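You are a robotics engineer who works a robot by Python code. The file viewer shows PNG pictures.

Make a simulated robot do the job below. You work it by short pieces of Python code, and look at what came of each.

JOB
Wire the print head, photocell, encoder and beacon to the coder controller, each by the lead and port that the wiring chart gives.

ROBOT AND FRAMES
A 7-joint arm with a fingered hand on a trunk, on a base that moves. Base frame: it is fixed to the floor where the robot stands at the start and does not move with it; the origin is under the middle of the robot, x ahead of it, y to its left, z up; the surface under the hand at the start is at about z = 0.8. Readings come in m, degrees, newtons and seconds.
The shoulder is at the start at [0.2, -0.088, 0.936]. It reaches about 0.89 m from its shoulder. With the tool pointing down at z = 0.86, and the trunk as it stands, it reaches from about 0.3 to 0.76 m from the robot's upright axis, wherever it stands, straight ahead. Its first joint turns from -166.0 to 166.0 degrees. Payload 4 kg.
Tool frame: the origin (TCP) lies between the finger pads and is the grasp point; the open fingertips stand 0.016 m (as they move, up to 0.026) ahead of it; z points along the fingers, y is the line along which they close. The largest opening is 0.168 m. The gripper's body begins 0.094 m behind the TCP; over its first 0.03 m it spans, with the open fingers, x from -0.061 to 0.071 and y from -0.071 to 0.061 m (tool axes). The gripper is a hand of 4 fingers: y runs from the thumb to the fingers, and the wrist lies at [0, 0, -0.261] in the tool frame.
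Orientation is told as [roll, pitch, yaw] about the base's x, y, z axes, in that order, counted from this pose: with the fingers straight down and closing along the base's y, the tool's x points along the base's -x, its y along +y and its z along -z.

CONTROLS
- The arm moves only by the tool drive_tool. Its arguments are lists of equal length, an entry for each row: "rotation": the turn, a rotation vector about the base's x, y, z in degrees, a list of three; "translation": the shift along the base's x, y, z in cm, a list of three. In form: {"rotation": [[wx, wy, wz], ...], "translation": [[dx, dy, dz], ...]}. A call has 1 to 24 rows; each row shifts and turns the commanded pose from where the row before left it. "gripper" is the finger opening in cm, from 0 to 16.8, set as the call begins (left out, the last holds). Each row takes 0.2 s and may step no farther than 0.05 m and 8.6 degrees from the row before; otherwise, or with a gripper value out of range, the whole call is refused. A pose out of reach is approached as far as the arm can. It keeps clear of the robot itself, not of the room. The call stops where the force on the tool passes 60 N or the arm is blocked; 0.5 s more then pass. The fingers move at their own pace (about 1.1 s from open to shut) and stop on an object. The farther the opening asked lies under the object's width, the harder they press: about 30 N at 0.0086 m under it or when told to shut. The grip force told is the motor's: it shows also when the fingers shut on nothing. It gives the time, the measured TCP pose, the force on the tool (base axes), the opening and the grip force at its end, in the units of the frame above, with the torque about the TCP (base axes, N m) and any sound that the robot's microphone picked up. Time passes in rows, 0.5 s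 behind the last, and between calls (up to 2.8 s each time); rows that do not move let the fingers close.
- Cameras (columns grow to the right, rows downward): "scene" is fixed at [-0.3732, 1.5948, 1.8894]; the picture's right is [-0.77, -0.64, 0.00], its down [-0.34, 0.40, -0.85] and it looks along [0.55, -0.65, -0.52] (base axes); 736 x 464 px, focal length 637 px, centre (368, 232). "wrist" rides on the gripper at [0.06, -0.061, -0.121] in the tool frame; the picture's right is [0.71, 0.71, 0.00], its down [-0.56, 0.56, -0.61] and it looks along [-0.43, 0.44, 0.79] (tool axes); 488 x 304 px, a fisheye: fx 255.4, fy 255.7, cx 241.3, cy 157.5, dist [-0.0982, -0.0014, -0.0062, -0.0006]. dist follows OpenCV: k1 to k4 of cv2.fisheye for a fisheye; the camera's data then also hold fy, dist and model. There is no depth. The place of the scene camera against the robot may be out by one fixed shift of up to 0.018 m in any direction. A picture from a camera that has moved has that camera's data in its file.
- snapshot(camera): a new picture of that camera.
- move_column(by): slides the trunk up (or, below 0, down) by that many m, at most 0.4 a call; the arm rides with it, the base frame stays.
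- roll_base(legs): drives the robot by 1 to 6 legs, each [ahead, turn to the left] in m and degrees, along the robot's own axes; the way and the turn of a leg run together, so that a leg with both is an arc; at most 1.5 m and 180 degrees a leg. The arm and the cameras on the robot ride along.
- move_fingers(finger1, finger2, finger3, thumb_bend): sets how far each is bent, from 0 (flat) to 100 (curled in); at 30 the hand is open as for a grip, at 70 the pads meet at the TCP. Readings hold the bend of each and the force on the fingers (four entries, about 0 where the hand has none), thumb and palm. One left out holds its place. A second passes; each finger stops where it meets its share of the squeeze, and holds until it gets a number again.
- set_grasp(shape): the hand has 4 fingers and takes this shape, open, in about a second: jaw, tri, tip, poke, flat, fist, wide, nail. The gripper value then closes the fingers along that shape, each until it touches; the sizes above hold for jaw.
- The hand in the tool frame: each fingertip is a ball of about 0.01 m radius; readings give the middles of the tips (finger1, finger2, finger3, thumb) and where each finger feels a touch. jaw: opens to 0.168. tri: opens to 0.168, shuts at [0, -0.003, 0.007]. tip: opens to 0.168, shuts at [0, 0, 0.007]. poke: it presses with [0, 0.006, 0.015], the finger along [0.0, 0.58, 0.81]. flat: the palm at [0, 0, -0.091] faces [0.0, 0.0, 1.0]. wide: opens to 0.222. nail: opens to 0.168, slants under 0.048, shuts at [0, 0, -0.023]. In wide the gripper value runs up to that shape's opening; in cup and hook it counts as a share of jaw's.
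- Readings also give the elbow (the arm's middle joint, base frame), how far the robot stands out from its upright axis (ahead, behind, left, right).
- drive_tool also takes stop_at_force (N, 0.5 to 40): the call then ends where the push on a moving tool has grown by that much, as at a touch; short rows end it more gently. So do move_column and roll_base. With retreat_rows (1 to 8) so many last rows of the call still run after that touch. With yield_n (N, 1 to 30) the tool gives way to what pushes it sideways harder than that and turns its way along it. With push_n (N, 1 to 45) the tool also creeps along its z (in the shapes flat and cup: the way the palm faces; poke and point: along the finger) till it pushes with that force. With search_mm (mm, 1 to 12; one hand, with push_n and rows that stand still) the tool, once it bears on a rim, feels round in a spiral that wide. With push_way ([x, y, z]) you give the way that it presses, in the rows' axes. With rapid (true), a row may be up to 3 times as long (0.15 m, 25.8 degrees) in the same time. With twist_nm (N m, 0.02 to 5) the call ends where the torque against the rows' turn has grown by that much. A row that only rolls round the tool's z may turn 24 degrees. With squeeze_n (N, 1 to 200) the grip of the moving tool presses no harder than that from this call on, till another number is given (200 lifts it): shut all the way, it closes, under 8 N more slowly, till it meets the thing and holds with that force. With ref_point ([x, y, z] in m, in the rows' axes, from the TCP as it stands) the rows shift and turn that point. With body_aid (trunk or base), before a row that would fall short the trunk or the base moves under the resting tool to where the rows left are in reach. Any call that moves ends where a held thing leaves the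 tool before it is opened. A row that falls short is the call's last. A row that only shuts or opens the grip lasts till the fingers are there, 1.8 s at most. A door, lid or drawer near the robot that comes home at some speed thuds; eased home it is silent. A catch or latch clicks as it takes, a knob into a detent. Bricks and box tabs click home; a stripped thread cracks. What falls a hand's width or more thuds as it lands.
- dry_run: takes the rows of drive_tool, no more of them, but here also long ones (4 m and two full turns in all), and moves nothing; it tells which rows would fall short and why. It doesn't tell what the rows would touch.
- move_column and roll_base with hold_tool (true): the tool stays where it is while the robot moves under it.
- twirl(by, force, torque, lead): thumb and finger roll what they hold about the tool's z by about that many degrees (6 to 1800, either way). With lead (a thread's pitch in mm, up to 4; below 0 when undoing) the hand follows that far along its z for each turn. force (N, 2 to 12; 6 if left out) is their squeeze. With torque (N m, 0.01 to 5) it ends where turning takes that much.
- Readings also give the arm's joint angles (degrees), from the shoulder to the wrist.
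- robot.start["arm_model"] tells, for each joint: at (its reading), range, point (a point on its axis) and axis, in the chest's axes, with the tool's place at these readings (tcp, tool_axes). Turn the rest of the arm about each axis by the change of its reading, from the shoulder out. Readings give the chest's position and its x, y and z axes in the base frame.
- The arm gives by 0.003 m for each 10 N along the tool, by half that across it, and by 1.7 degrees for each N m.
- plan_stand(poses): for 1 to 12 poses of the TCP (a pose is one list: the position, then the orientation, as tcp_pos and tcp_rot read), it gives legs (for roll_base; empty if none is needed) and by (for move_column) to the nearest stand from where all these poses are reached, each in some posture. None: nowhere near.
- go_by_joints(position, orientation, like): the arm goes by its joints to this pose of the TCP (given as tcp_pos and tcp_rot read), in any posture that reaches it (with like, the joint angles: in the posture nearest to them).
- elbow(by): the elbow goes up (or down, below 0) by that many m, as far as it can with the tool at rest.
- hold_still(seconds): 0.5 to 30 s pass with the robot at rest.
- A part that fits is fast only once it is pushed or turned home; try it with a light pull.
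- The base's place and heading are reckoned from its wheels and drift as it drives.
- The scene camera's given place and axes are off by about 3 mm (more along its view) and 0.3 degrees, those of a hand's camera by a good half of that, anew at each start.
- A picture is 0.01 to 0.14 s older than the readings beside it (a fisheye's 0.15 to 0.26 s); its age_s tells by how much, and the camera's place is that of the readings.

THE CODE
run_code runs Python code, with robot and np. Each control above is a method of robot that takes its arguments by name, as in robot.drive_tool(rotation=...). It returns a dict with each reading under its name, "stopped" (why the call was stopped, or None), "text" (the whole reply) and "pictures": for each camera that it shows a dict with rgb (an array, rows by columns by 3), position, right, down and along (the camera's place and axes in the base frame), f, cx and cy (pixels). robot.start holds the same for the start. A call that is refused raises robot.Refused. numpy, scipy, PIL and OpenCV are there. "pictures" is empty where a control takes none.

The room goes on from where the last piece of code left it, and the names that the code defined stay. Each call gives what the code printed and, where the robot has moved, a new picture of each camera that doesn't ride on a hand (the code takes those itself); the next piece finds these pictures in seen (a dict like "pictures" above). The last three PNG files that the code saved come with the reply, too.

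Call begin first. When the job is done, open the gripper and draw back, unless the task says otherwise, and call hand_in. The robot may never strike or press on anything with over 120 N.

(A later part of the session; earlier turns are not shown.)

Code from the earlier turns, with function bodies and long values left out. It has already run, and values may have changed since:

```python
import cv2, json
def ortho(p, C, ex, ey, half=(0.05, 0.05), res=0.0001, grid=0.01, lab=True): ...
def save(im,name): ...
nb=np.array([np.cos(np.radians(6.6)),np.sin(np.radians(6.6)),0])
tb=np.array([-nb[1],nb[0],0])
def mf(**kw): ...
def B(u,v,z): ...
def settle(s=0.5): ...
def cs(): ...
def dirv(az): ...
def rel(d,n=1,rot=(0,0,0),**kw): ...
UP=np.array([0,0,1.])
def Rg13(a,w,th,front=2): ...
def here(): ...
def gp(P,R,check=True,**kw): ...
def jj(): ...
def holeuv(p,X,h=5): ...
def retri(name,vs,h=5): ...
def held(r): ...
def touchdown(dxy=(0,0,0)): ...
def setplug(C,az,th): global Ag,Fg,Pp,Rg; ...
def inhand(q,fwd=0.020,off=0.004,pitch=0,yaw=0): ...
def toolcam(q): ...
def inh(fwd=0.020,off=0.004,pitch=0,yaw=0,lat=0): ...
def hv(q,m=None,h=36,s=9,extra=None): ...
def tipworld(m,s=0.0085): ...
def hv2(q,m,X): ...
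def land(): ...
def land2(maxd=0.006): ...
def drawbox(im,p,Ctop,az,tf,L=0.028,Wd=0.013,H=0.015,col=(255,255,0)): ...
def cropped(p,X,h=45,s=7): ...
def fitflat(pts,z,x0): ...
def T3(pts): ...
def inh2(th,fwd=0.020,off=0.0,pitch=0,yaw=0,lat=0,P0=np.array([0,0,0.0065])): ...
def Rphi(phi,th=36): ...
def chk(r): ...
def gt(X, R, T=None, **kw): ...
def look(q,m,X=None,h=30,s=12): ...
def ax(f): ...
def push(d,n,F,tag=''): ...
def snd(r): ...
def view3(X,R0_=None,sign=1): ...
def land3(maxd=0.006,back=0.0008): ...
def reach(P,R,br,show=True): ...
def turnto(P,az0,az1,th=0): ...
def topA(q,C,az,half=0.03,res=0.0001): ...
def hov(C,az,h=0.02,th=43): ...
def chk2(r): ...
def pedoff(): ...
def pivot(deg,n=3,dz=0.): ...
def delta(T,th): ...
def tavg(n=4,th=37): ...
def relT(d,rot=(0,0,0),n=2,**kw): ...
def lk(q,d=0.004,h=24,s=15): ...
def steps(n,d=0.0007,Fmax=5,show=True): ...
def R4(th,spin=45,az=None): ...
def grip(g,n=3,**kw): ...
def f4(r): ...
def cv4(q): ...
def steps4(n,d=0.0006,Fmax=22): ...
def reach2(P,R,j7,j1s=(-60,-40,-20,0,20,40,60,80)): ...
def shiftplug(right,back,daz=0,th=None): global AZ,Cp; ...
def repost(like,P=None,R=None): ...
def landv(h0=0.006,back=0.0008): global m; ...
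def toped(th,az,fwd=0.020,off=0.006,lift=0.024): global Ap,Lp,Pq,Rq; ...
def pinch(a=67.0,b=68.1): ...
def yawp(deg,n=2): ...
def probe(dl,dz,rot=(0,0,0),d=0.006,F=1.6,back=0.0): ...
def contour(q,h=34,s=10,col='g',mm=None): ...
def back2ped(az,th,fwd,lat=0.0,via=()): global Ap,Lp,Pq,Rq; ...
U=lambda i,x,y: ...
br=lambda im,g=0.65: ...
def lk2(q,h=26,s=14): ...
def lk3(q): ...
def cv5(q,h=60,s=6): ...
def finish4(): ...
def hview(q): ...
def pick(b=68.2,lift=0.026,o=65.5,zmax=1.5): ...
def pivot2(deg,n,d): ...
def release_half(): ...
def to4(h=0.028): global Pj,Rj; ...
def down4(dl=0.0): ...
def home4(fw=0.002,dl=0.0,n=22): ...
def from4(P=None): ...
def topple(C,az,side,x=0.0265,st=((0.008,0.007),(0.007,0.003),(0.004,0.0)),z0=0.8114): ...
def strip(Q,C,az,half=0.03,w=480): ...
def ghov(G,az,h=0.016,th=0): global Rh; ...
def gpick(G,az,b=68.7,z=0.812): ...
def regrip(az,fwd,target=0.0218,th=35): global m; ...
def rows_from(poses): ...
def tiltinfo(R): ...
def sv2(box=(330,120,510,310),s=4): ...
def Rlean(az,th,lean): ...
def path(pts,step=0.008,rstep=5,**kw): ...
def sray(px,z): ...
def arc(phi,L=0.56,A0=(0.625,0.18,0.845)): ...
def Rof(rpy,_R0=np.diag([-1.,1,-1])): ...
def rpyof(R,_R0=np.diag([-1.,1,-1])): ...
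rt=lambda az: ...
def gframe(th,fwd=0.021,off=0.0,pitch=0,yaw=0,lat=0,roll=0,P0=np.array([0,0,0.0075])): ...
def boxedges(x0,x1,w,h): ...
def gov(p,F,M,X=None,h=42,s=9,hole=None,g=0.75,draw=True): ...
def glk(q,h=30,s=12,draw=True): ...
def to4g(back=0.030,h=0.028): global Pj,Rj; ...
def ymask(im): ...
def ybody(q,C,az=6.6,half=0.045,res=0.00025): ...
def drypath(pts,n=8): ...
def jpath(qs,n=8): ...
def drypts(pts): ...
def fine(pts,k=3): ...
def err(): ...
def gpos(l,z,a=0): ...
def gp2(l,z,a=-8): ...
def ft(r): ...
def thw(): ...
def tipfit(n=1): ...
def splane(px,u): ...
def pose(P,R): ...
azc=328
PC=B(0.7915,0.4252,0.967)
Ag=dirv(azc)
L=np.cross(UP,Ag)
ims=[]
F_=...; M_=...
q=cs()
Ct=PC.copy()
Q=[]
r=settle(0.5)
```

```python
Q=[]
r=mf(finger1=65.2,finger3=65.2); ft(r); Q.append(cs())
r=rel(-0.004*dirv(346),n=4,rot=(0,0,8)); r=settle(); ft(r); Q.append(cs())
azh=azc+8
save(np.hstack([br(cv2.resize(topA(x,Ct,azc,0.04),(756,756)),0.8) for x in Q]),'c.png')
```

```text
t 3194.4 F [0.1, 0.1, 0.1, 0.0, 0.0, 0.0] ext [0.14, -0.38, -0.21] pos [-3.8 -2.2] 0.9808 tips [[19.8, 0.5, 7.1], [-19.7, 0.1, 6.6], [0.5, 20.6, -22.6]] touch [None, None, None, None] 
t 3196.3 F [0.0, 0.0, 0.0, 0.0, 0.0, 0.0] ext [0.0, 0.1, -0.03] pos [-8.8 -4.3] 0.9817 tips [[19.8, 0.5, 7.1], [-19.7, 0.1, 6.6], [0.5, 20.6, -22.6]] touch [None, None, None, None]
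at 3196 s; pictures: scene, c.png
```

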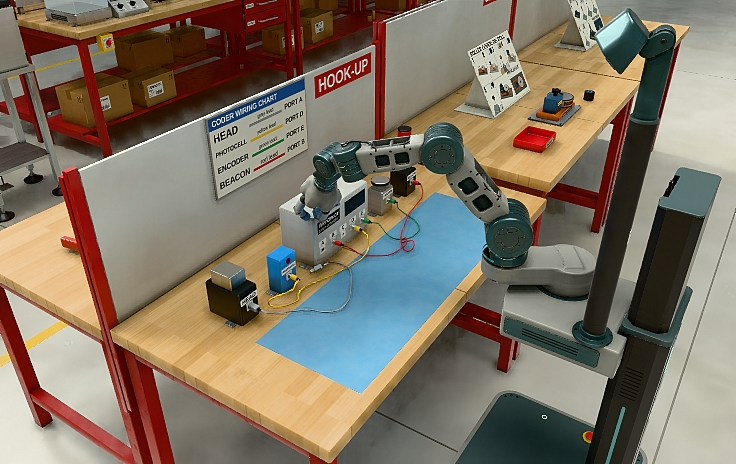

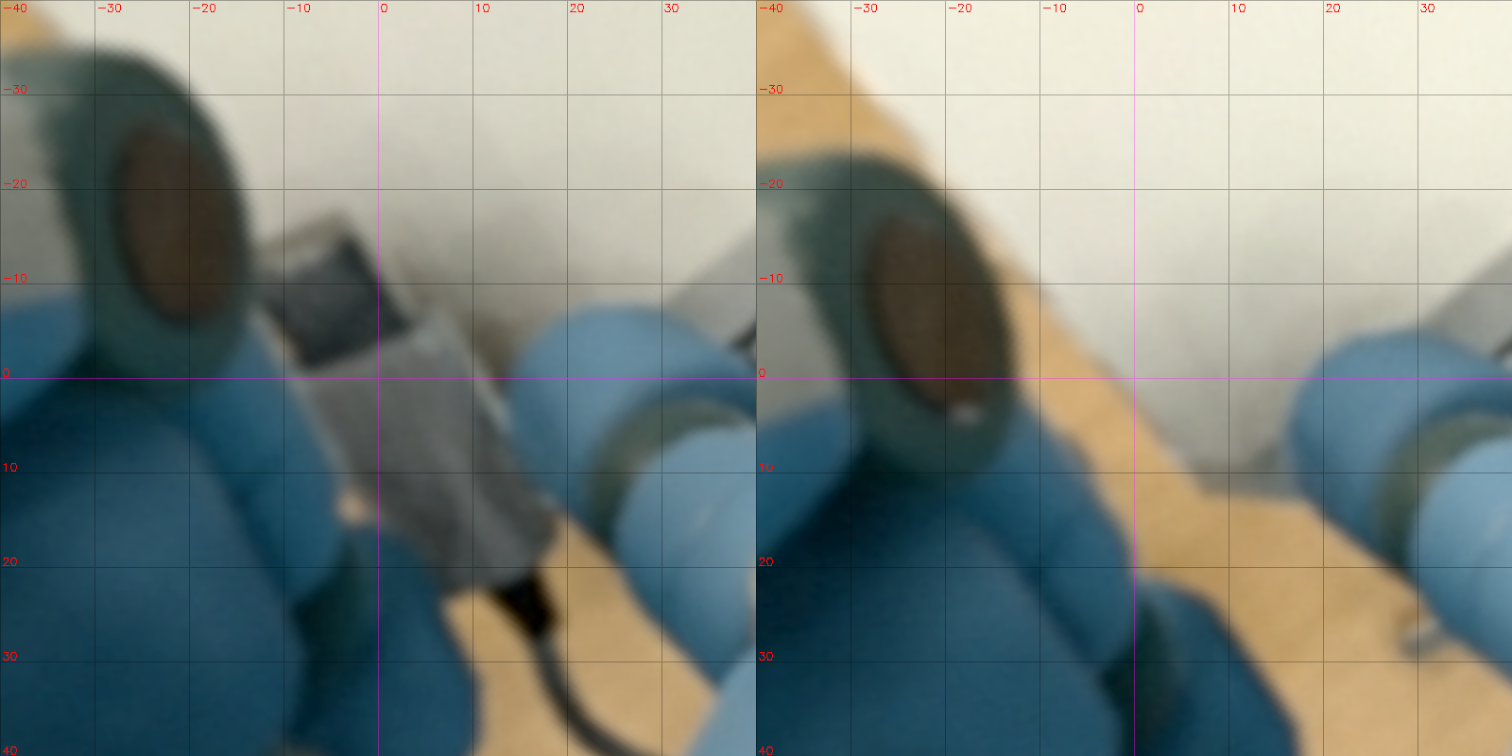

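```python
print(snd(r))
rel(-0.01*Ag+[0,0,0.02],n=3)
gp(B(0.68,0.45,0.99),Rg13(dirv(350),UP,25,0)); gp(B(0.68,0.43,0.92),Rg13(dirv(350),UP,25,0)); settle(); jj(); q=cs()
save(br(ortho(q,B(0.72,0.45,0.807),-tb,-nb,half=(0.12,0.10),res=0.0002,grid=0.02),0.8),'c.png')
save(sv2((240,220,400,350),7),'d.png')
```

```text
[]
J [-32.8, 6.3, 15.1, 115.0, 19.6, 29.7, -149.1] elbow [0.3016, 0.4133, 1.3189] pinchB [0.6804 0.43   0.9187]
at 3200 s; pictures: scene, c.png, d.png
```

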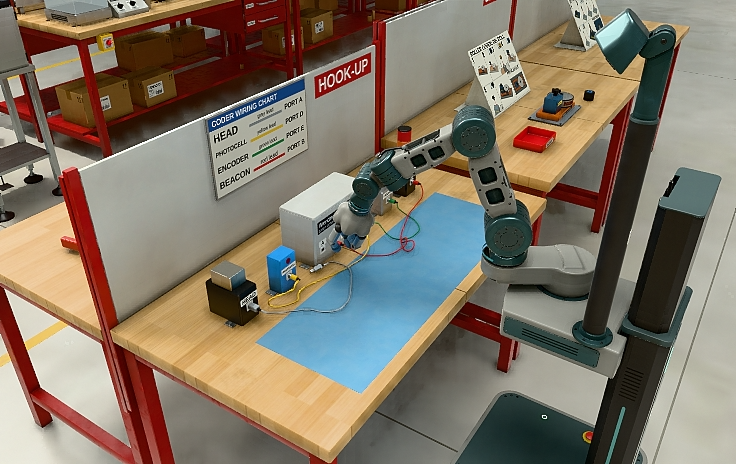

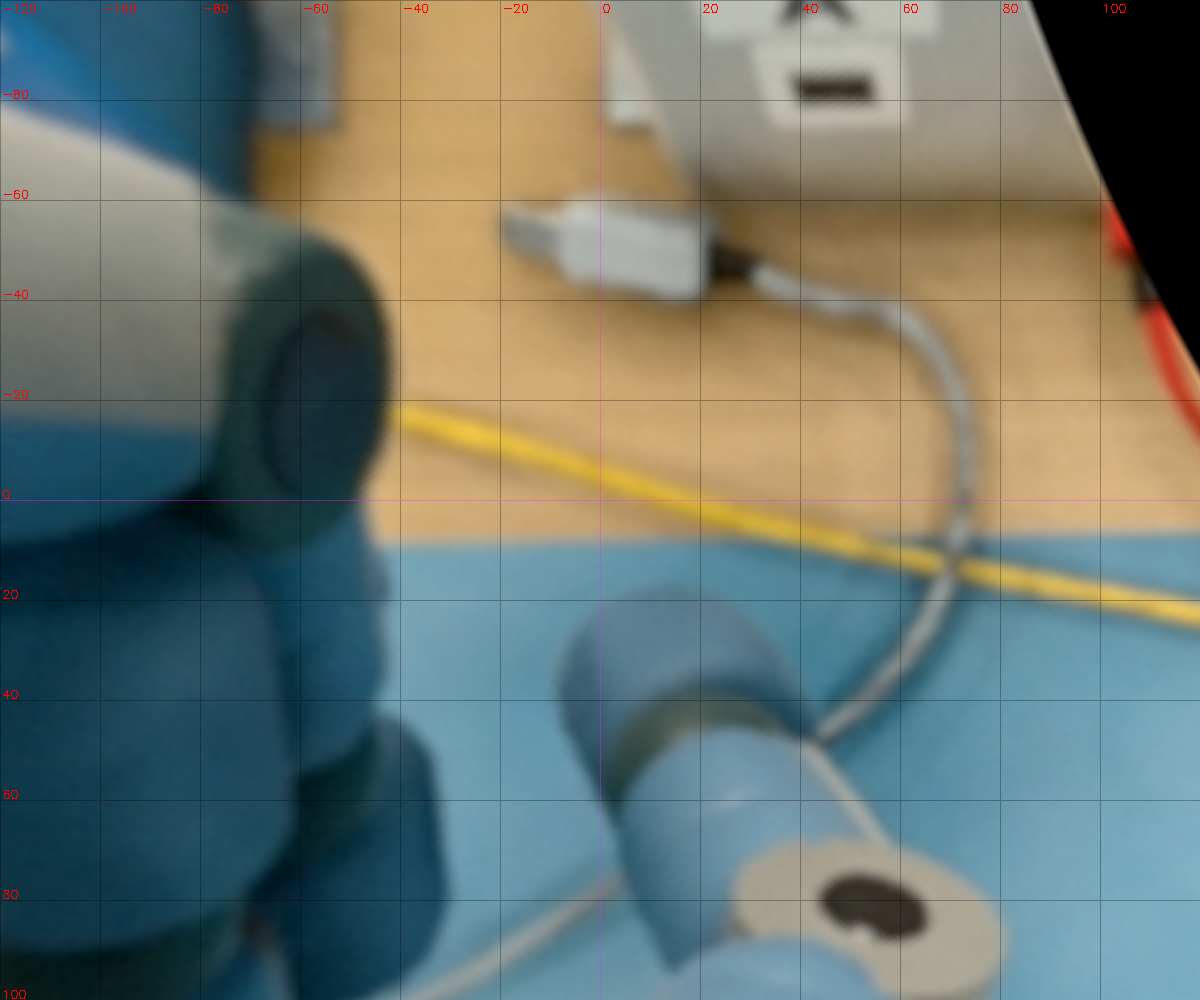

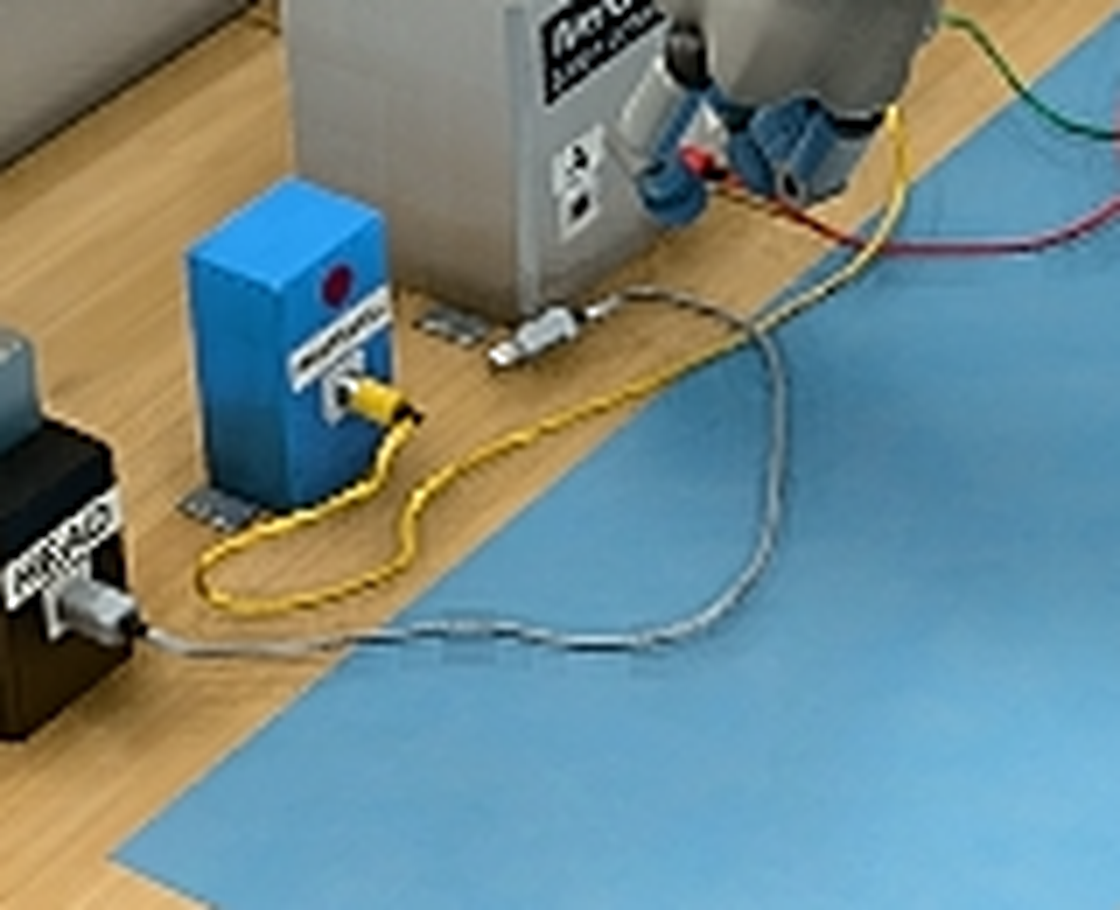

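```python
c=toolcam(q)
save(br(ortho(c,np.array([0.0115,-0.03,-0.03]),np.array([0,1.,0]),np.array([0,0,1.]),half=(0.05,0.05),res=0.000125),0.7),'c.png')
```

```text
at 3200 s; pictures: c.png
```

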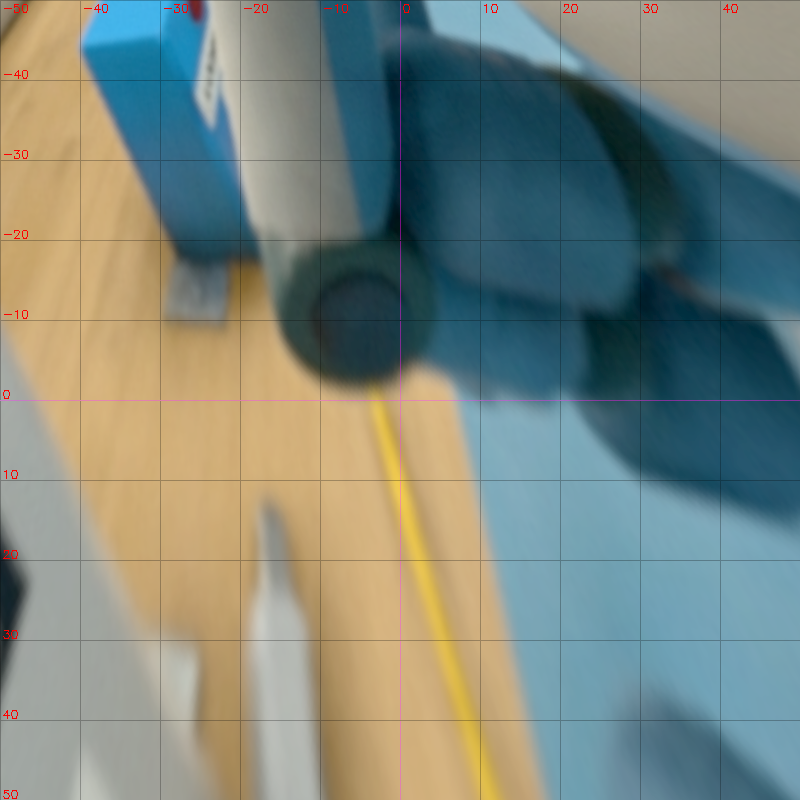

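```python
azg=348; Ag=dirv(azg); L=np.cross(UP,Ag); Rv=Rg13(Ag,UP,0,0)
G=B(0.690,0.432,0.81)
gp(B(0.67,0.432,0.90),Rv); mf(finger1=60,finger3=60); r=mf(finger1=69,finger3=69); ft(r)
gp(B(0.690,0.432,0.84),Rv,step=0.015,stop_at_force=4); r=gp(B(0.690,0.432,0.8135),Rv,step=0.005,stop_at_force=2.5); r=settle(); ft(r); jj(); q=cs()
save(np.hstack([br(ortho(q,B(0.70,0.43,0.803),-tb,-nb,half=(0.08,0.08),res=0.0002,grid=0.02),0.8),cv2.resize(sv2((280,220,390,330),7),(800,800))]),'c.png')
```

```text
t 3203.6 F [0.0, 0.1, 0.1, 0.0, 0.0, 0.0] ext [-0.01, 0.14, 0.02] pos [-18.7  -6.4] 0.9015 tips [[12.8, -0.8, 6.9], [-11.3, -0.8, 6.5], [0.5, 20.6, -22.6]] touch [None, None, None, None] 
t 3208.7 F [0.1, 0.0, 0.0, 0.1, 0.1, 0.0] ext [-0.25, -0.02, 0.31] pos [-0.7  0.5] 0.8143 tips [[12.8, -0.8, 6.9], [-11.3, -0.8, 6.5], [0.5, 20.6, -22.6]] touch [None, None, None, None] 
J [-25.7, 10.4, 42.1, 89.1, -0.1, 48.7, -145.5] elbow [0.4165, 0.4188, 1.2432] pinchB [0.6895 0.4327 0.8143]
at 3209 s; pictures: scene, c.png
```

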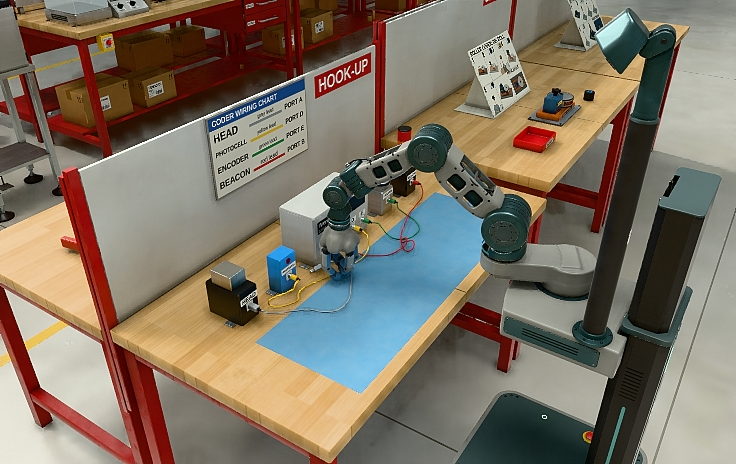

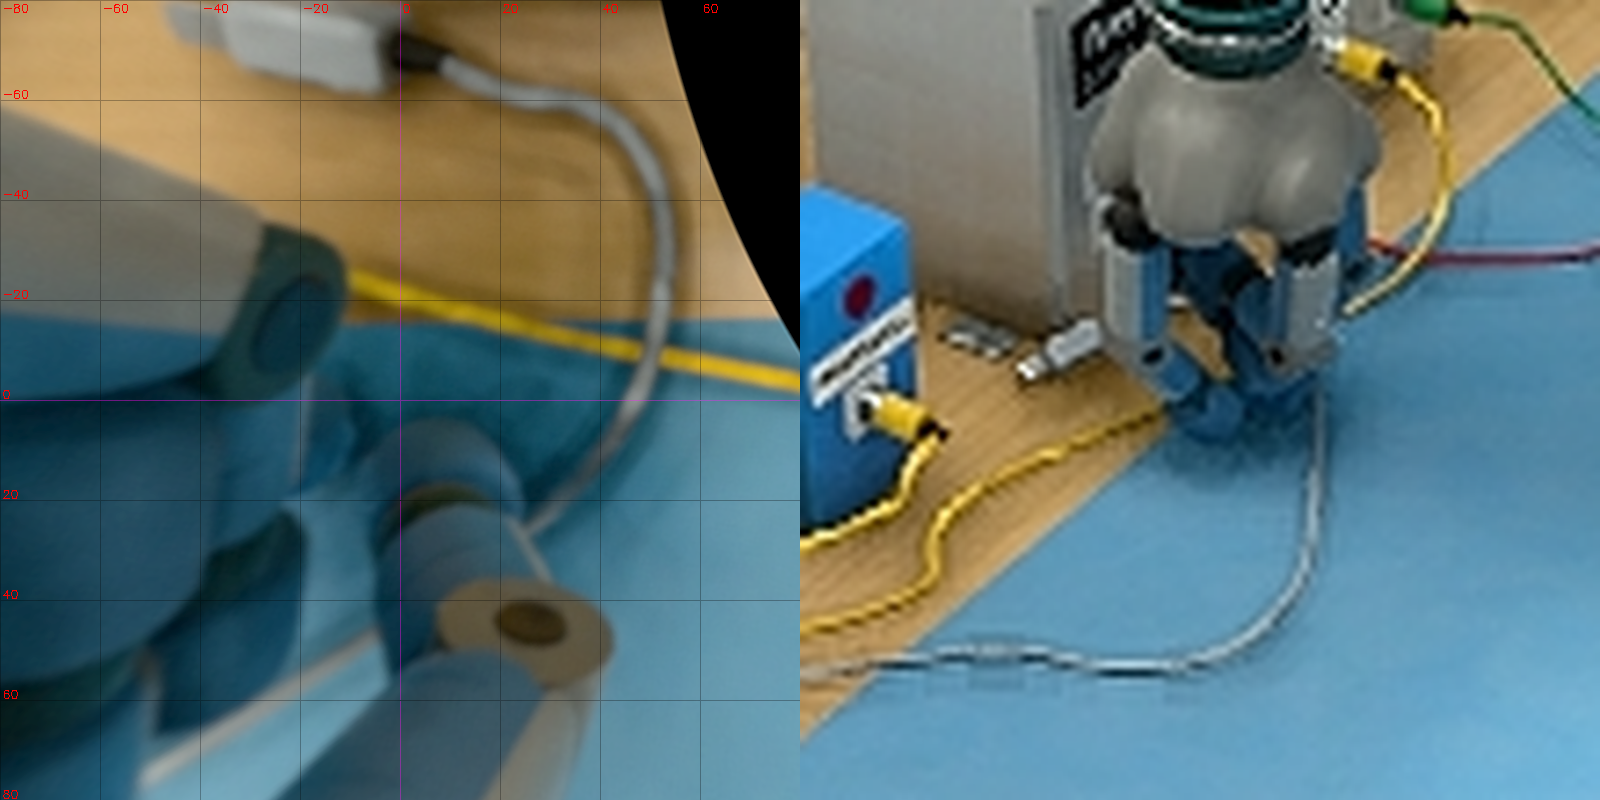

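```python
r=gp(B(0.680,0.425,0.8118),Rv,step=0.003,stop_at_force=3); ft(r)
ims=[]
for u,v in [(0.645,0.415),(0.61,0.415),(0.58,0.42),(0.555,0.425)]:
    r=gp(B(u,v,0.8118),Rv,step=0.005,stop_at_force=5); ft(r); ims.append(sv2((260,230,420,350),4))
    if r['stopped']: break
while len(ims)%2: ims.append(np.zeros_like(ims[0]))
save(np.vstack([np.hstack(ims[i:i+2]) for i in range(0,len(ims),2)]),'c.png')
```

```text
t 3210.2 F [0.0, 0.0, 0.0, 0.0, 0.1, 0.0] ext [0.3, 0.0, 0.3] pos [-6.  -9.8] 0.8109 tips [[12.8, -0.8, 6.9], [-11.3, -0.8, 6.5], [0.5, 20.6, -22.6]] touch [None, None, None, None] 
t 3212.3 F [0.0, 0.0, 0.0, 0.0, 0.1, 0.0] ext [-1.1, -1.2, -0.2] pos [-37.5 -30.6] 0.8122 tips [[12.8, -0.8, 6.9], [-11.3, -0.8, 6.5], [0.5, 20.6, -22.6]] touch [None, None, None, None] 
t 3214.3 F [0.0, 0.1, 0.0, 0.0, 0.0, 0.1] ext [-0.5, 0.1, -0.5] pos [-70.  -41.4] 0.8115 tips [[12.8, -0.8, 6.9], [-11.3, -0.8, 6.5], [0.5, 20.6, -22.6]] touch [None, None, None, None] 
t 3216.1 F [0.1, 0.0, 0.0, 0.0, 0.0, 0.1] ext [-0.1, -1.0, 0.7] pos [-101.1  -46.9] 0.8119 tips [[12.8, -0.8, 6.9], [-11.3, -0.8, 6.5], [0.5, 20.6, -22.6]] touch [None, None, None, None] 
t 3217.6 F [0.1, 0.2, 0.0, 0.0, 0.0, 0.0] ext [0.3, -1.0, 0.0] pos [-124.7  -50.1] 0.8108 tips [[11.8, -0.2, 7.3], [-11.3, -0.8, 6.5], [0.5, 20.6, -22.6]] touch [None, None, None, None]
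at 3218 s; pictures: scene, c.png
```

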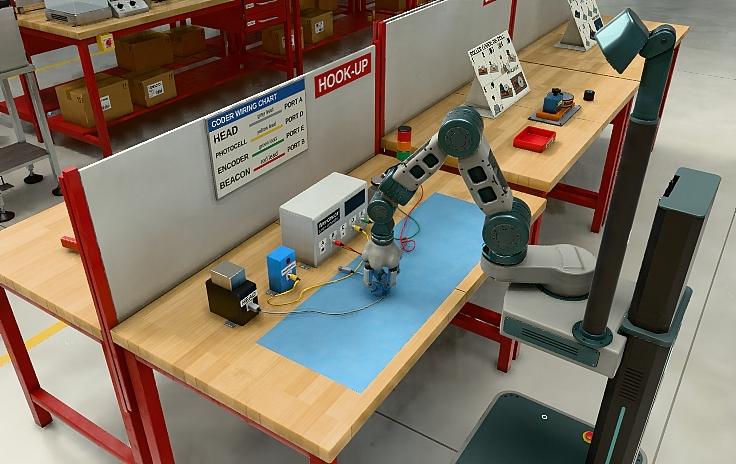

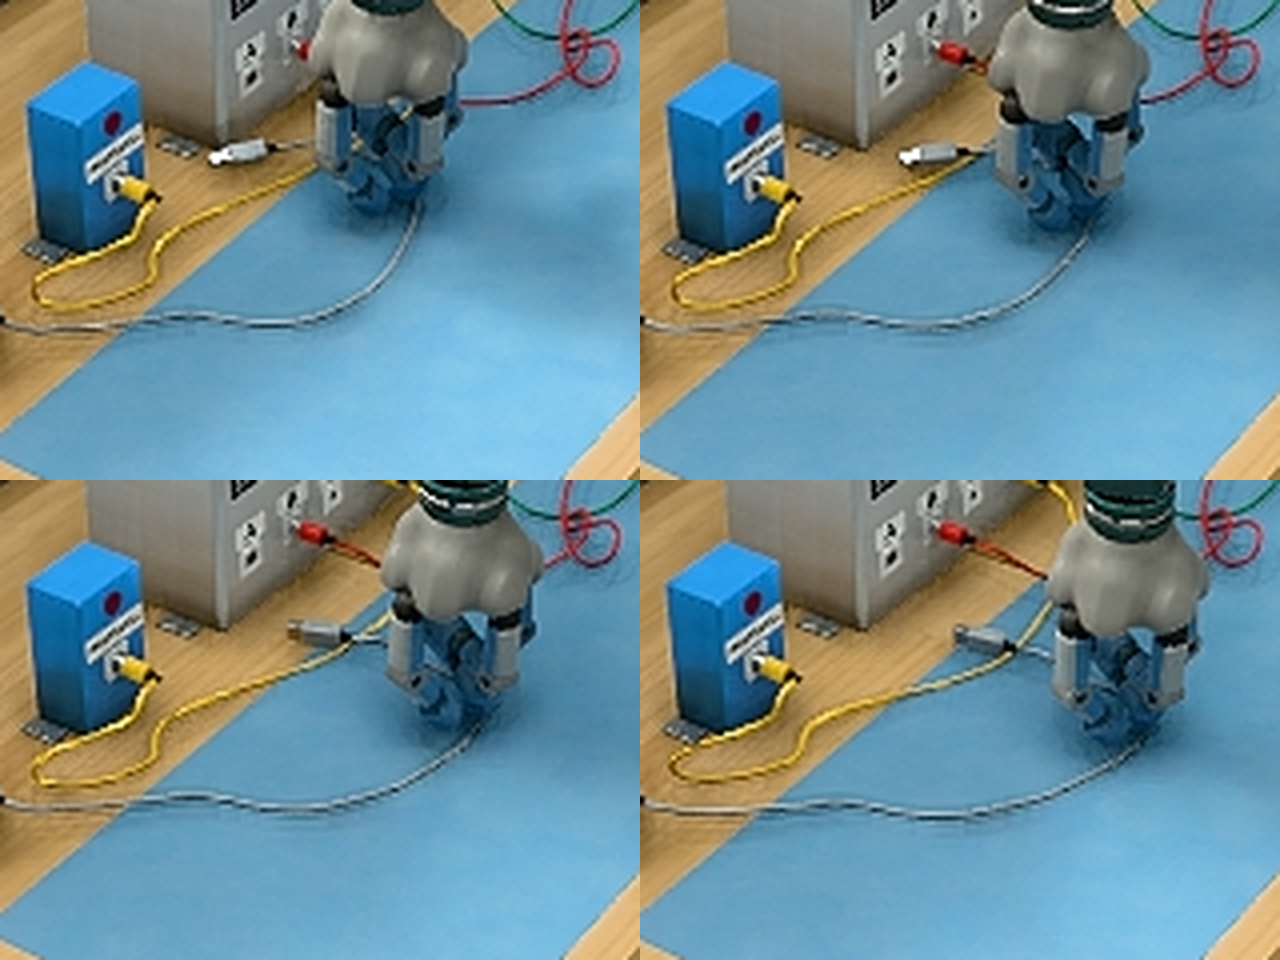

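```python
r=gp(B(0.528,0.432,0.8118),Rv,step=0.004,stop_at_force=5); ft(r)
r=rel(0.008*nb+0.004*tb,n=2); r=rel([0,0,0.04],n=4); ft(r)
mf(finger1=62,finger3=62)
gp(B(0.63,0.42,0.87),Rv); settle(); q=cs()
save(np.hstack([br(ortho(q,B(0.66,0.42,0.807),-tb,-nb,half=(0.08,0.08),res=0.0002,grid=0.02),0.8),cv2.resize(sv2((280,220,400,340),7),(800,800))]),'c.png')
```

```text
t 3219.6 F [0.0, 0.0, 0.0, 0.0, 0.0, 0.1] ext [-0.5, -0.5, 0.1] pos [-153.9  -50.6] 0.8128 tips [[11.8, -0.2, 7.3], [-11.3, -0.8, 6.5], [0.5, 20.6, -22.6]] touch [None, None, None, None] 
t 3221.7 F [0.1, 0.2, 0.1, 0.1, 0.1, 0.0] ext [0.2, 0.3, -0.6] pos [-147.4  -44.1] 0.8528 tips [[12.0, -0.1, 7.0], [-11.3, -0.8, 6.5], [0.5, 20.6, -22.6]] touch [None, None, None, None]
at 3224 s; pictures: scene, c.png
```

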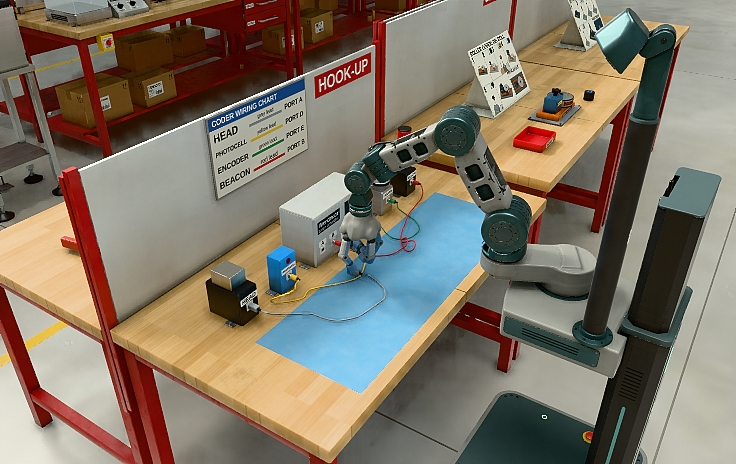

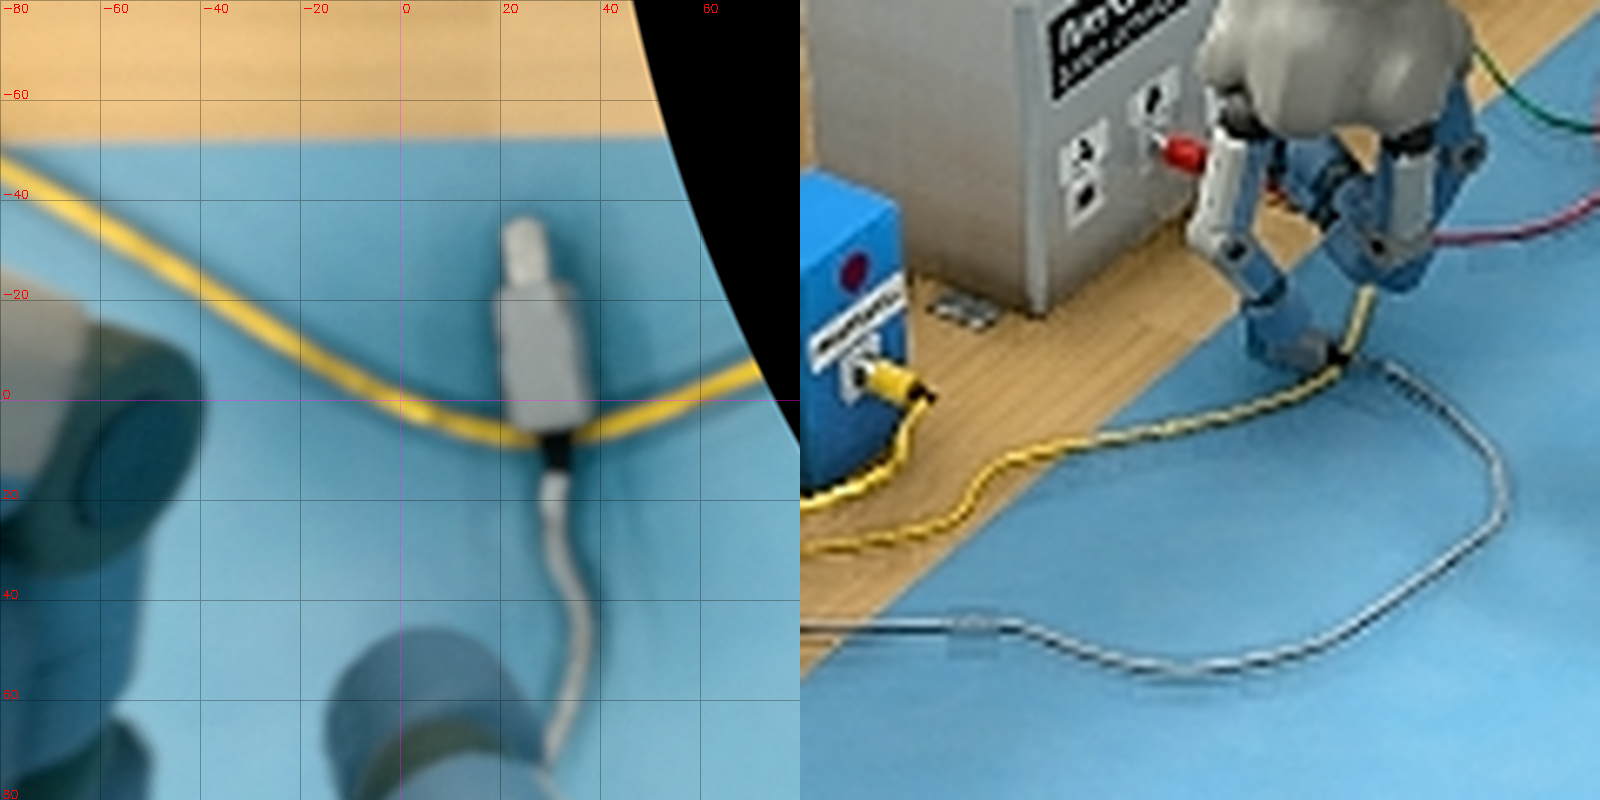

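```python
azg=15; G=B(0.6685,0.3925,0.8165)
print(drypts(fine([(G+[0,0,0.04],Rg13(dirv(azg),UP,0,0)),(G-[0,0,0.005],Rg13(dirv(azg),UP,0,0))],3)))
for a_ in (10,5): print(a_,drypts(fine([(G+[0,0,0.04],Rg13(dirv(a_),UP,0,0)),(G-[0,0,0.005],Rg13(dirv(a_),UP,0,0))],3)))
```

```text
every row is in reach
10 every row is in reach
5 every row is in reach
at 3224 s; pictures: scene
```

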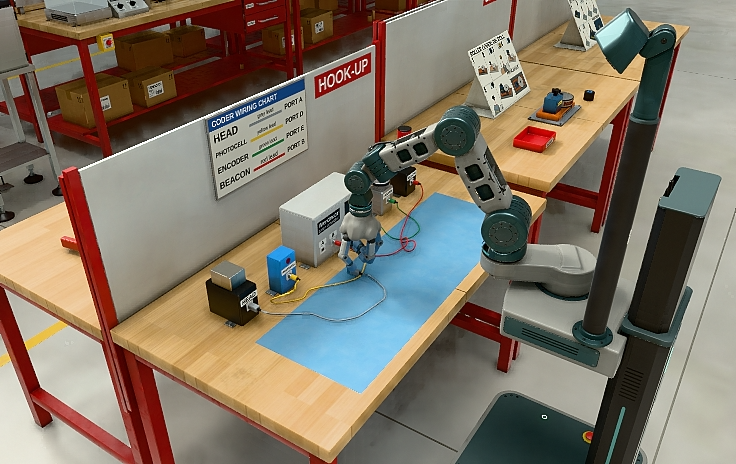

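```python
azg=12; mf(finger1=64.5,finger3=64.5)
q=ghov(G,azg,h=0.018,th=0)
```

```text
J [-19.4, 6.2, 33.6, 99.6, 0.0, 46.7, -171.8] elbow [0.3995, 0.3859, 1.2743] pinchB [0.67   0.3916 0.8345]
at 3228 s; pictures: scene, c.png
```

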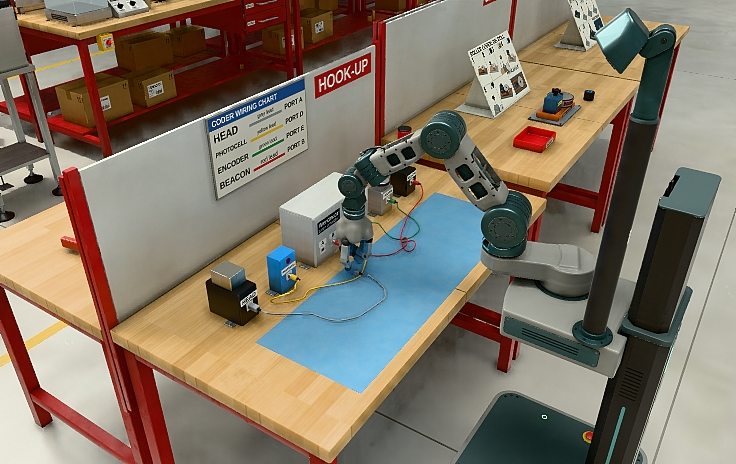

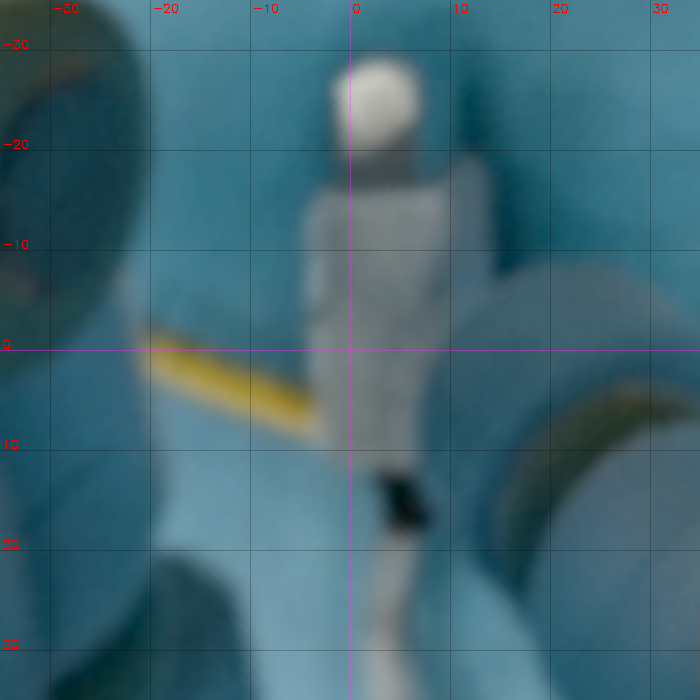

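```python
Ag=dirv(azg); L=np.cross(UP,Ag); G=G-0.0027*L+0.004*Ag
gpick(G,azg,b=68.7,z=0.8128)
azg=347; Ag=dirv(azg); L=np.cross(UP,Ag); Rv=Rg13(Ag,UP,0,0); G=B(0.590,0.47,0.8165)
r=gp(G+[0,0,0.03],Rv,step=0.008); chk2(r)
r=gp(G+[0,0,0.003],Rv,step=0.005); chk2(r)
r=rel([0,0,-0.007],n=10,stop_at_force=1.3); ft(r)
save(sv2((280,220,420,350),6),'c.png')
```

```text
t=3230.4 f1=(21.8,5.7) f3=(-22.3,7.1) F=0.1,0.0 oth=0.0,0.0 grip=0.0 ext=[0.2, 0.1, -0.3] touch=None,None 
t=3231.3 f1=(16.4,7.3) f3=(-17.3,6.9) F=0.2,0.1 oth=0.1,0.0 grip=0.5 ext=[0.6, -1.1, -0.3] touch=None,None 
t=3232.4 f1=(13.6,7.5) f3=(-14.0,7.0) F=5.2,5.2 oth=0.0,0.1 grip=5.1 ext=[0.0, -0.7, 0.7] touch=[0.0072, -0.0001, 0.0074],[-0.007, 0.0, 0.0068] 
t=3233.3 f1=(15.2,7.2) f3=(-14.0,7.0) F=5.3,5.2 oth=0.0,0.0 grip=5.4 ext=[-0.9, -0.2, 0.9] touch=[0.0068, 0.0002, 0.0074],[-0.0068, 0.0004, 0.0067] 
t=3234.4 f1=(15.2,7.2) f3=(-14.0,7.0) F=5.3,5.1 oth=0.0,0.0 grip=4.9 ext=[-0.3, 0.0, 0.1] touch=[0.0062, 0.0005, 0.0069],[-0.0063, 0.0001, 0.007] 
t=3238.1 f1=(15.2,7.2) f3=(-14.0,7.0) F=5.3,5.1 oth=0.1,0.0 grip=5.8 ext=[0.3, -0.3, 0.1] touch=[0.0069, 0.0008, 0.0075],[-0.0069, 0.0004, 0.0058] 
t=3239.9 f1=(15.2,7.2) f3=(-14.0,7.0) F=5.3,5.2 oth=0.1,0.0 grip=5.4 ext=[-1.2, -1.2, 0.3] touch=[0.0069, 0.0001, 0.007],[-0.0074, 0.0011, 0.0073] 
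t 3242.4 F [5.6, 0.1, 5.4, 0.1, 0.0, 0.0] ext [-0.4, 0.1, 0.8] pos [-0.7  0.3] 0.8125 tips [[15.2, 0.0, 7.2], [-14.0, 0.2, 7.0], [0.5, 20.6, -22.6]] touch [[0.0062, 0.0002, 0.0073], None, [-0.0067, 0.0, 0.0069], None] stopped in row 10: the force on the tool changed by as much as was asked; the commanded pose now lies on the row's line, as far along as the tool got
at 3242 s; pictures: scene, c.png
```

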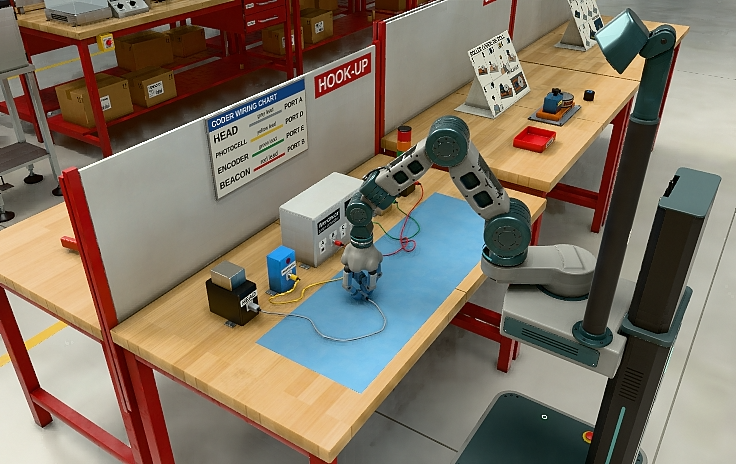

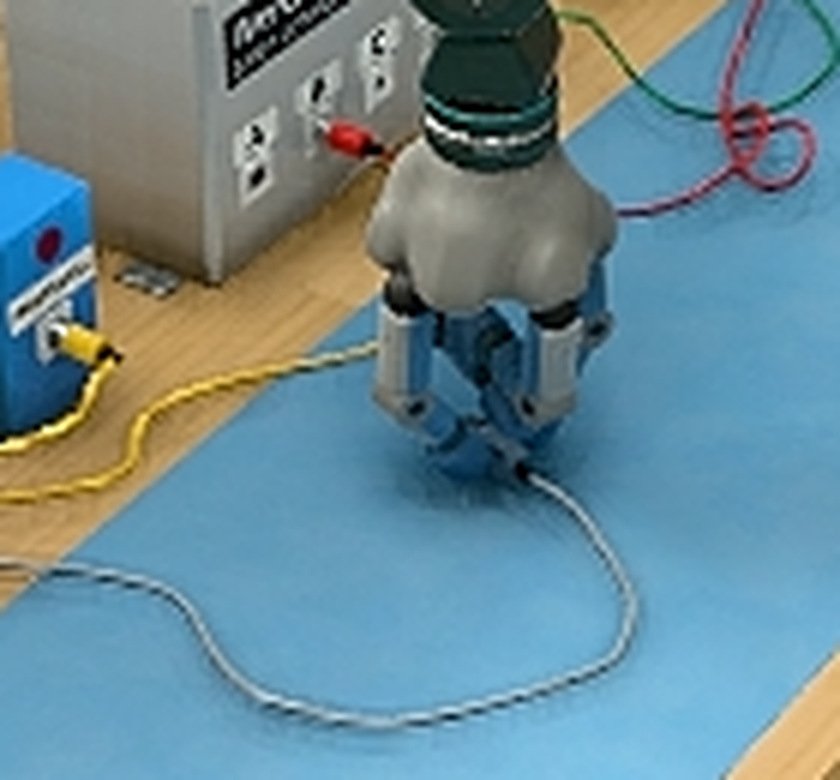

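```python
r=mf(finger1=64,finger3=64); rel([0,0,0.021],n=4); r=mf(finger1=53,finger3=53); settle(); q=cs(); jj()
save(br(topA(q,G,azg,0.035)),'c.png')
```

```text
J [-32.3, 10.2, 26.2, 112.4, -0.3, 41.9, -137.8] elbow [0.3444, 0.4294, 1.2921] pinchB [0.5889 0.4705 0.8335]
at 3246 s; pictures: scene, c.png
```

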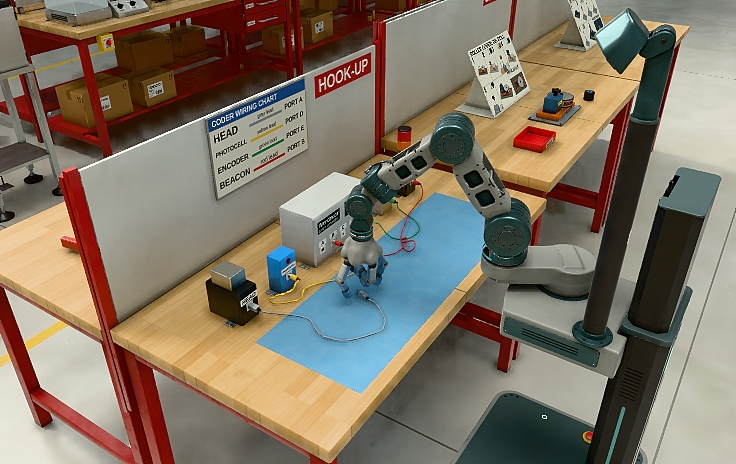

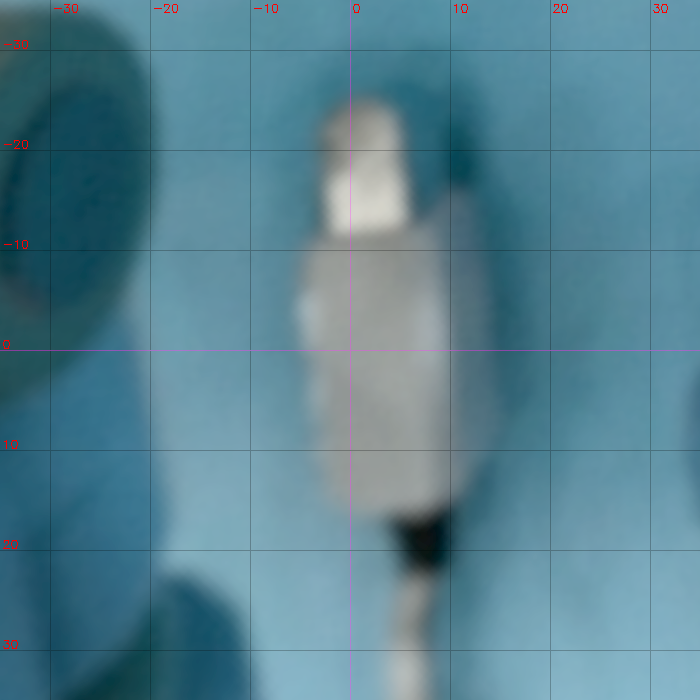

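```python
G=G-0.0025*L-0.0023*Ag; azg=351; Ag=dirv(azg); L=np.cross(UP,Ag); Rv=Rg13(Ag,UP,0,0)
gp(gp2(-22,0.824,a=-0.5),Rv,step=0.006)
r=mf(thumb_bend=79); r=mf(thumb_bend=84); r=settle(0.7); ft(r)
r=gp(gp2(-22,0.8127,a=-0.5),Rv,step=0.003,stop_at_force=2.5); r=settle(); ft(r)
Q=[]
for l,z in [(-6,0.8127),(4,0.8127),(12,0.8127),(17,0.8127)]:
    r=gp(gp2(l,z,a=-0.5),Rv,step=0.002,check=False); ft(r); Q.append(cs())
    if max(r['finger forces'])>2 or r['force'][2]>4: break
Cg=G+0.017*L; Cg[2]=0.8135
strip(Q[1:],Cg,azg,half=0.035)
```

```text
t 3249.8 F [0.0, 0.0, 0.0, 0.0, 0.1, 0.0] ext [0.17, -0.21, -0.26] pos [  1.6 -21.4] 0.8233 tips [[44.8, -0.4, 5.8], [-44.7, 0.1, 7.0], [-0.2, 7.9, -6.3]] touch [None, None, None, None] 
t 3251.4 F [0.0, 0.1, 0.0, 0.1, 0.0, 0.0] ext [0.46, 0.48, -0.05] pos [ -1.9 -22.9] 0.8143 tips [[44.8, -0.4, 5.8], [-44.7, 0.1, 7.0], [-0.2, 7.9, -6.3]] touch [None, None, None, None] 
t 3253.7 F [0.0, 0.0, 0.0, 0.0, 0.0, 0.0] ext [-0.6, -0.2, -0.8] pos [-0.3 -6.3] 0.8126 tips [[44.8, -0.4, 5.8], [-44.7, 0.1, 7.0], [-0.6, 11.0, -7.6]] touch [None, None, None, None] 
t 3255.7 F [0.0, 0.1, 0.0, 0.0, 0.1, 0.0] ext [0.4, -0.3, -0.8] pos [-0.4  4.4] 0.8101 tips [[44.8, -0.4, 5.8], [-44.7, 0.1, 7.0], [-0.2, 10.4, -7.1]] touch [None, None, None, None] 
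t 3257.2 F [0.0, 0.1, 0.0, 0.0, 0.1, 0.1] ext [1.2, 0.1, 0.7] pos [ 0.  10.6] 0.8145 tips [[44.8, -0.4, 5.8], [-44.7, 0.1, 7.0], [-0.3, 9.4, -7.1]] touch [None, None, None, None] 
t 3258.5 F [0.0, 0.1, 0.1, 0.1, 0.1, 0.0] ext [-0.8, 0.1, 0.4] pos [-1.5 19. ] 0.8105 tips [[44.8, -0.4, 5.8], [-44.7, 0.1, 7.0], [-0.3, 9.4, -7.1]] touch [None, None, None, None]
at 3258 s; pictures: scene, c.png
```

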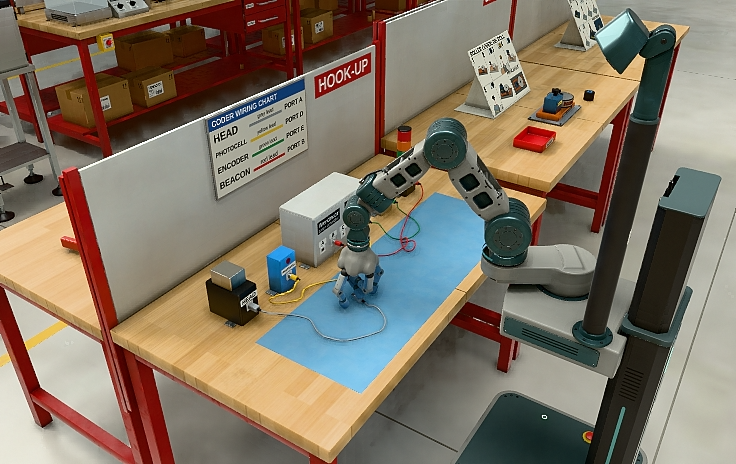

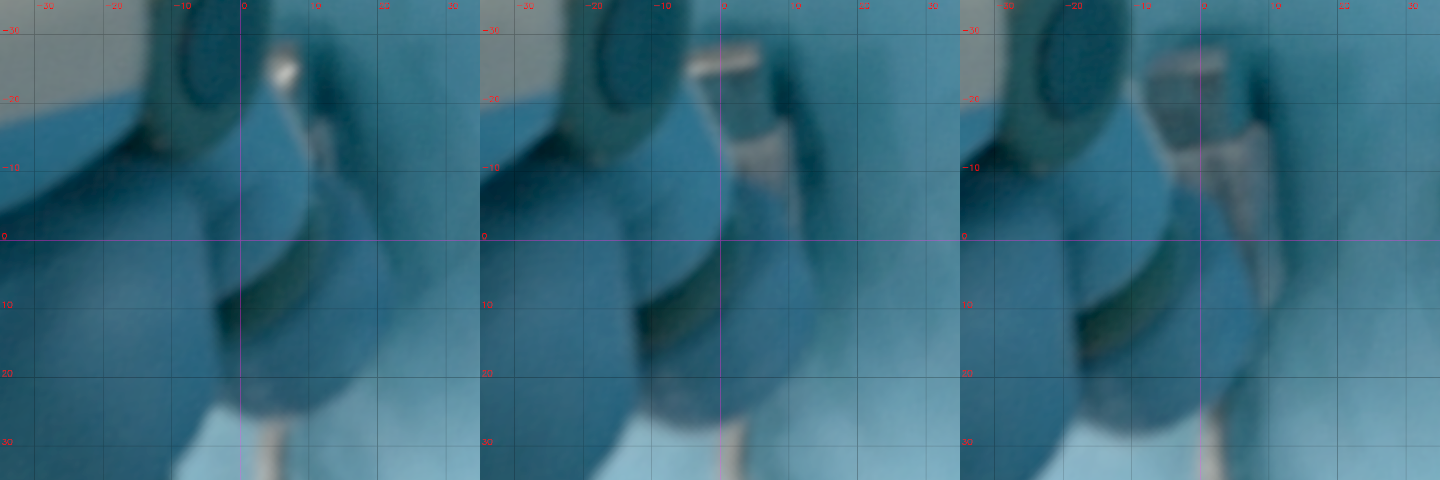

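```python
r=rel(-0.001*L,n=3,rot=(0,0,5)); azg+=5; Ag=dirv(azg); L=np.cross(UP,Ag)
r=mf(finger1=63,finger3=63); r=settle(); ft(r)
for i in range(8):
    r=rel([0,0,-0.0005]); r=settle(); ft(r)
    if r['mean force'][2]>1.4 or max(r['finger forces'][0],r['finger forces'][2])>0.5: break
r=rel([0,0,0.0013]); r=settle(); ft(r); q=cs(); Cg=here(); Cg[2]=0.8135
save(br(topA(q,Cg,azg,0.035)),'c.png')
```

```text
t 3260.8 F [0.1, 0.1, 0.0, 0.0, 0.1, 0.0] ext [-0.11, -0.06, 0.4] pos [ 0.6 15.4] 0.813 tips [[25.5, 0.2, 7.2], [-23.3, -0.1, 6.4], [-0.3, 9.4, -7.1]] touch [None, None, None, None] 
t 3261.9 F [0.0, 0.0, 0.1, 0.1, 0.0, 0.0] ext [-0.22, 0.36, 0.32] pos [ 1.4 16.7] 0.8102 tips [[25.5, 0.2, 7.2], [-23.3, -0.1, 6.4], [-0.3, 9.4, -7.1]] touch [None, None, None, None] 
t 3262.7 F [0.1, 0.1, 0.0, 0.1, 0.1, 0.0] ext [0.06, -0.11, 0.3] pos [ 1.4 16.7] 0.8102 tips [[25.5, 0.2, 7.2], [-23.3, -0.1, 6.4], [-0.3, 9.4, -7.1]] touch [None, None, None, None] 
t 3263.5 F [0.1, 0.1, 0.1, 0.0, 0.1, 0.1] ext [-0.02, 0.06, 0.31] pos [ 1.4 16.7] 0.8102 tips [[25.5, 0.2, 7.2], [-23.3, -0.1, 6.4], [-0.3, 9.4, -7.1]] touch [None, None, None, None] 
t 3264.8 F [0.0, 0.1, 0.1, 0.0, 0.0, 0.0] ext [-0.4, 0.24, -0.23] pos [-0.1 16.6] 0.8102 tips [[25.5, 0.2, 7.2], [-23.3, -0.1, 6.4], [-0.7, 8.7, -7.0]] touch [None, None, None, None] 
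t 3265.9 F [0.6, 0.1, 1.4, 0.0, 0.1, 0.0] ext [0.19, -0.02, 2.17] pos [-0.  16.8] 0.8097 tips [[24.2, 0.7, 6.7], [-23.3, -0.1, 6.4], [-0.8, 10.2, -6.3]] touch [[0.0254, -0.0018, 0.0178], None, [-0.0248, -0.0011, 0.017], None] 
t 3267.3 F [0.0, 0.0, 0.0, 0.0, 0.1, 0.0] ext [0.25, 0.0, 0.04] pos [-0.2 16.9] 0.8106 tips [[24.5, 0.2, 7.3], [-25.2, 0.7, 6.4], [-0.2, 9.1, -6.8]] touch [None, None, None, None]
at 3267 s; pictures: scene, c.png
```

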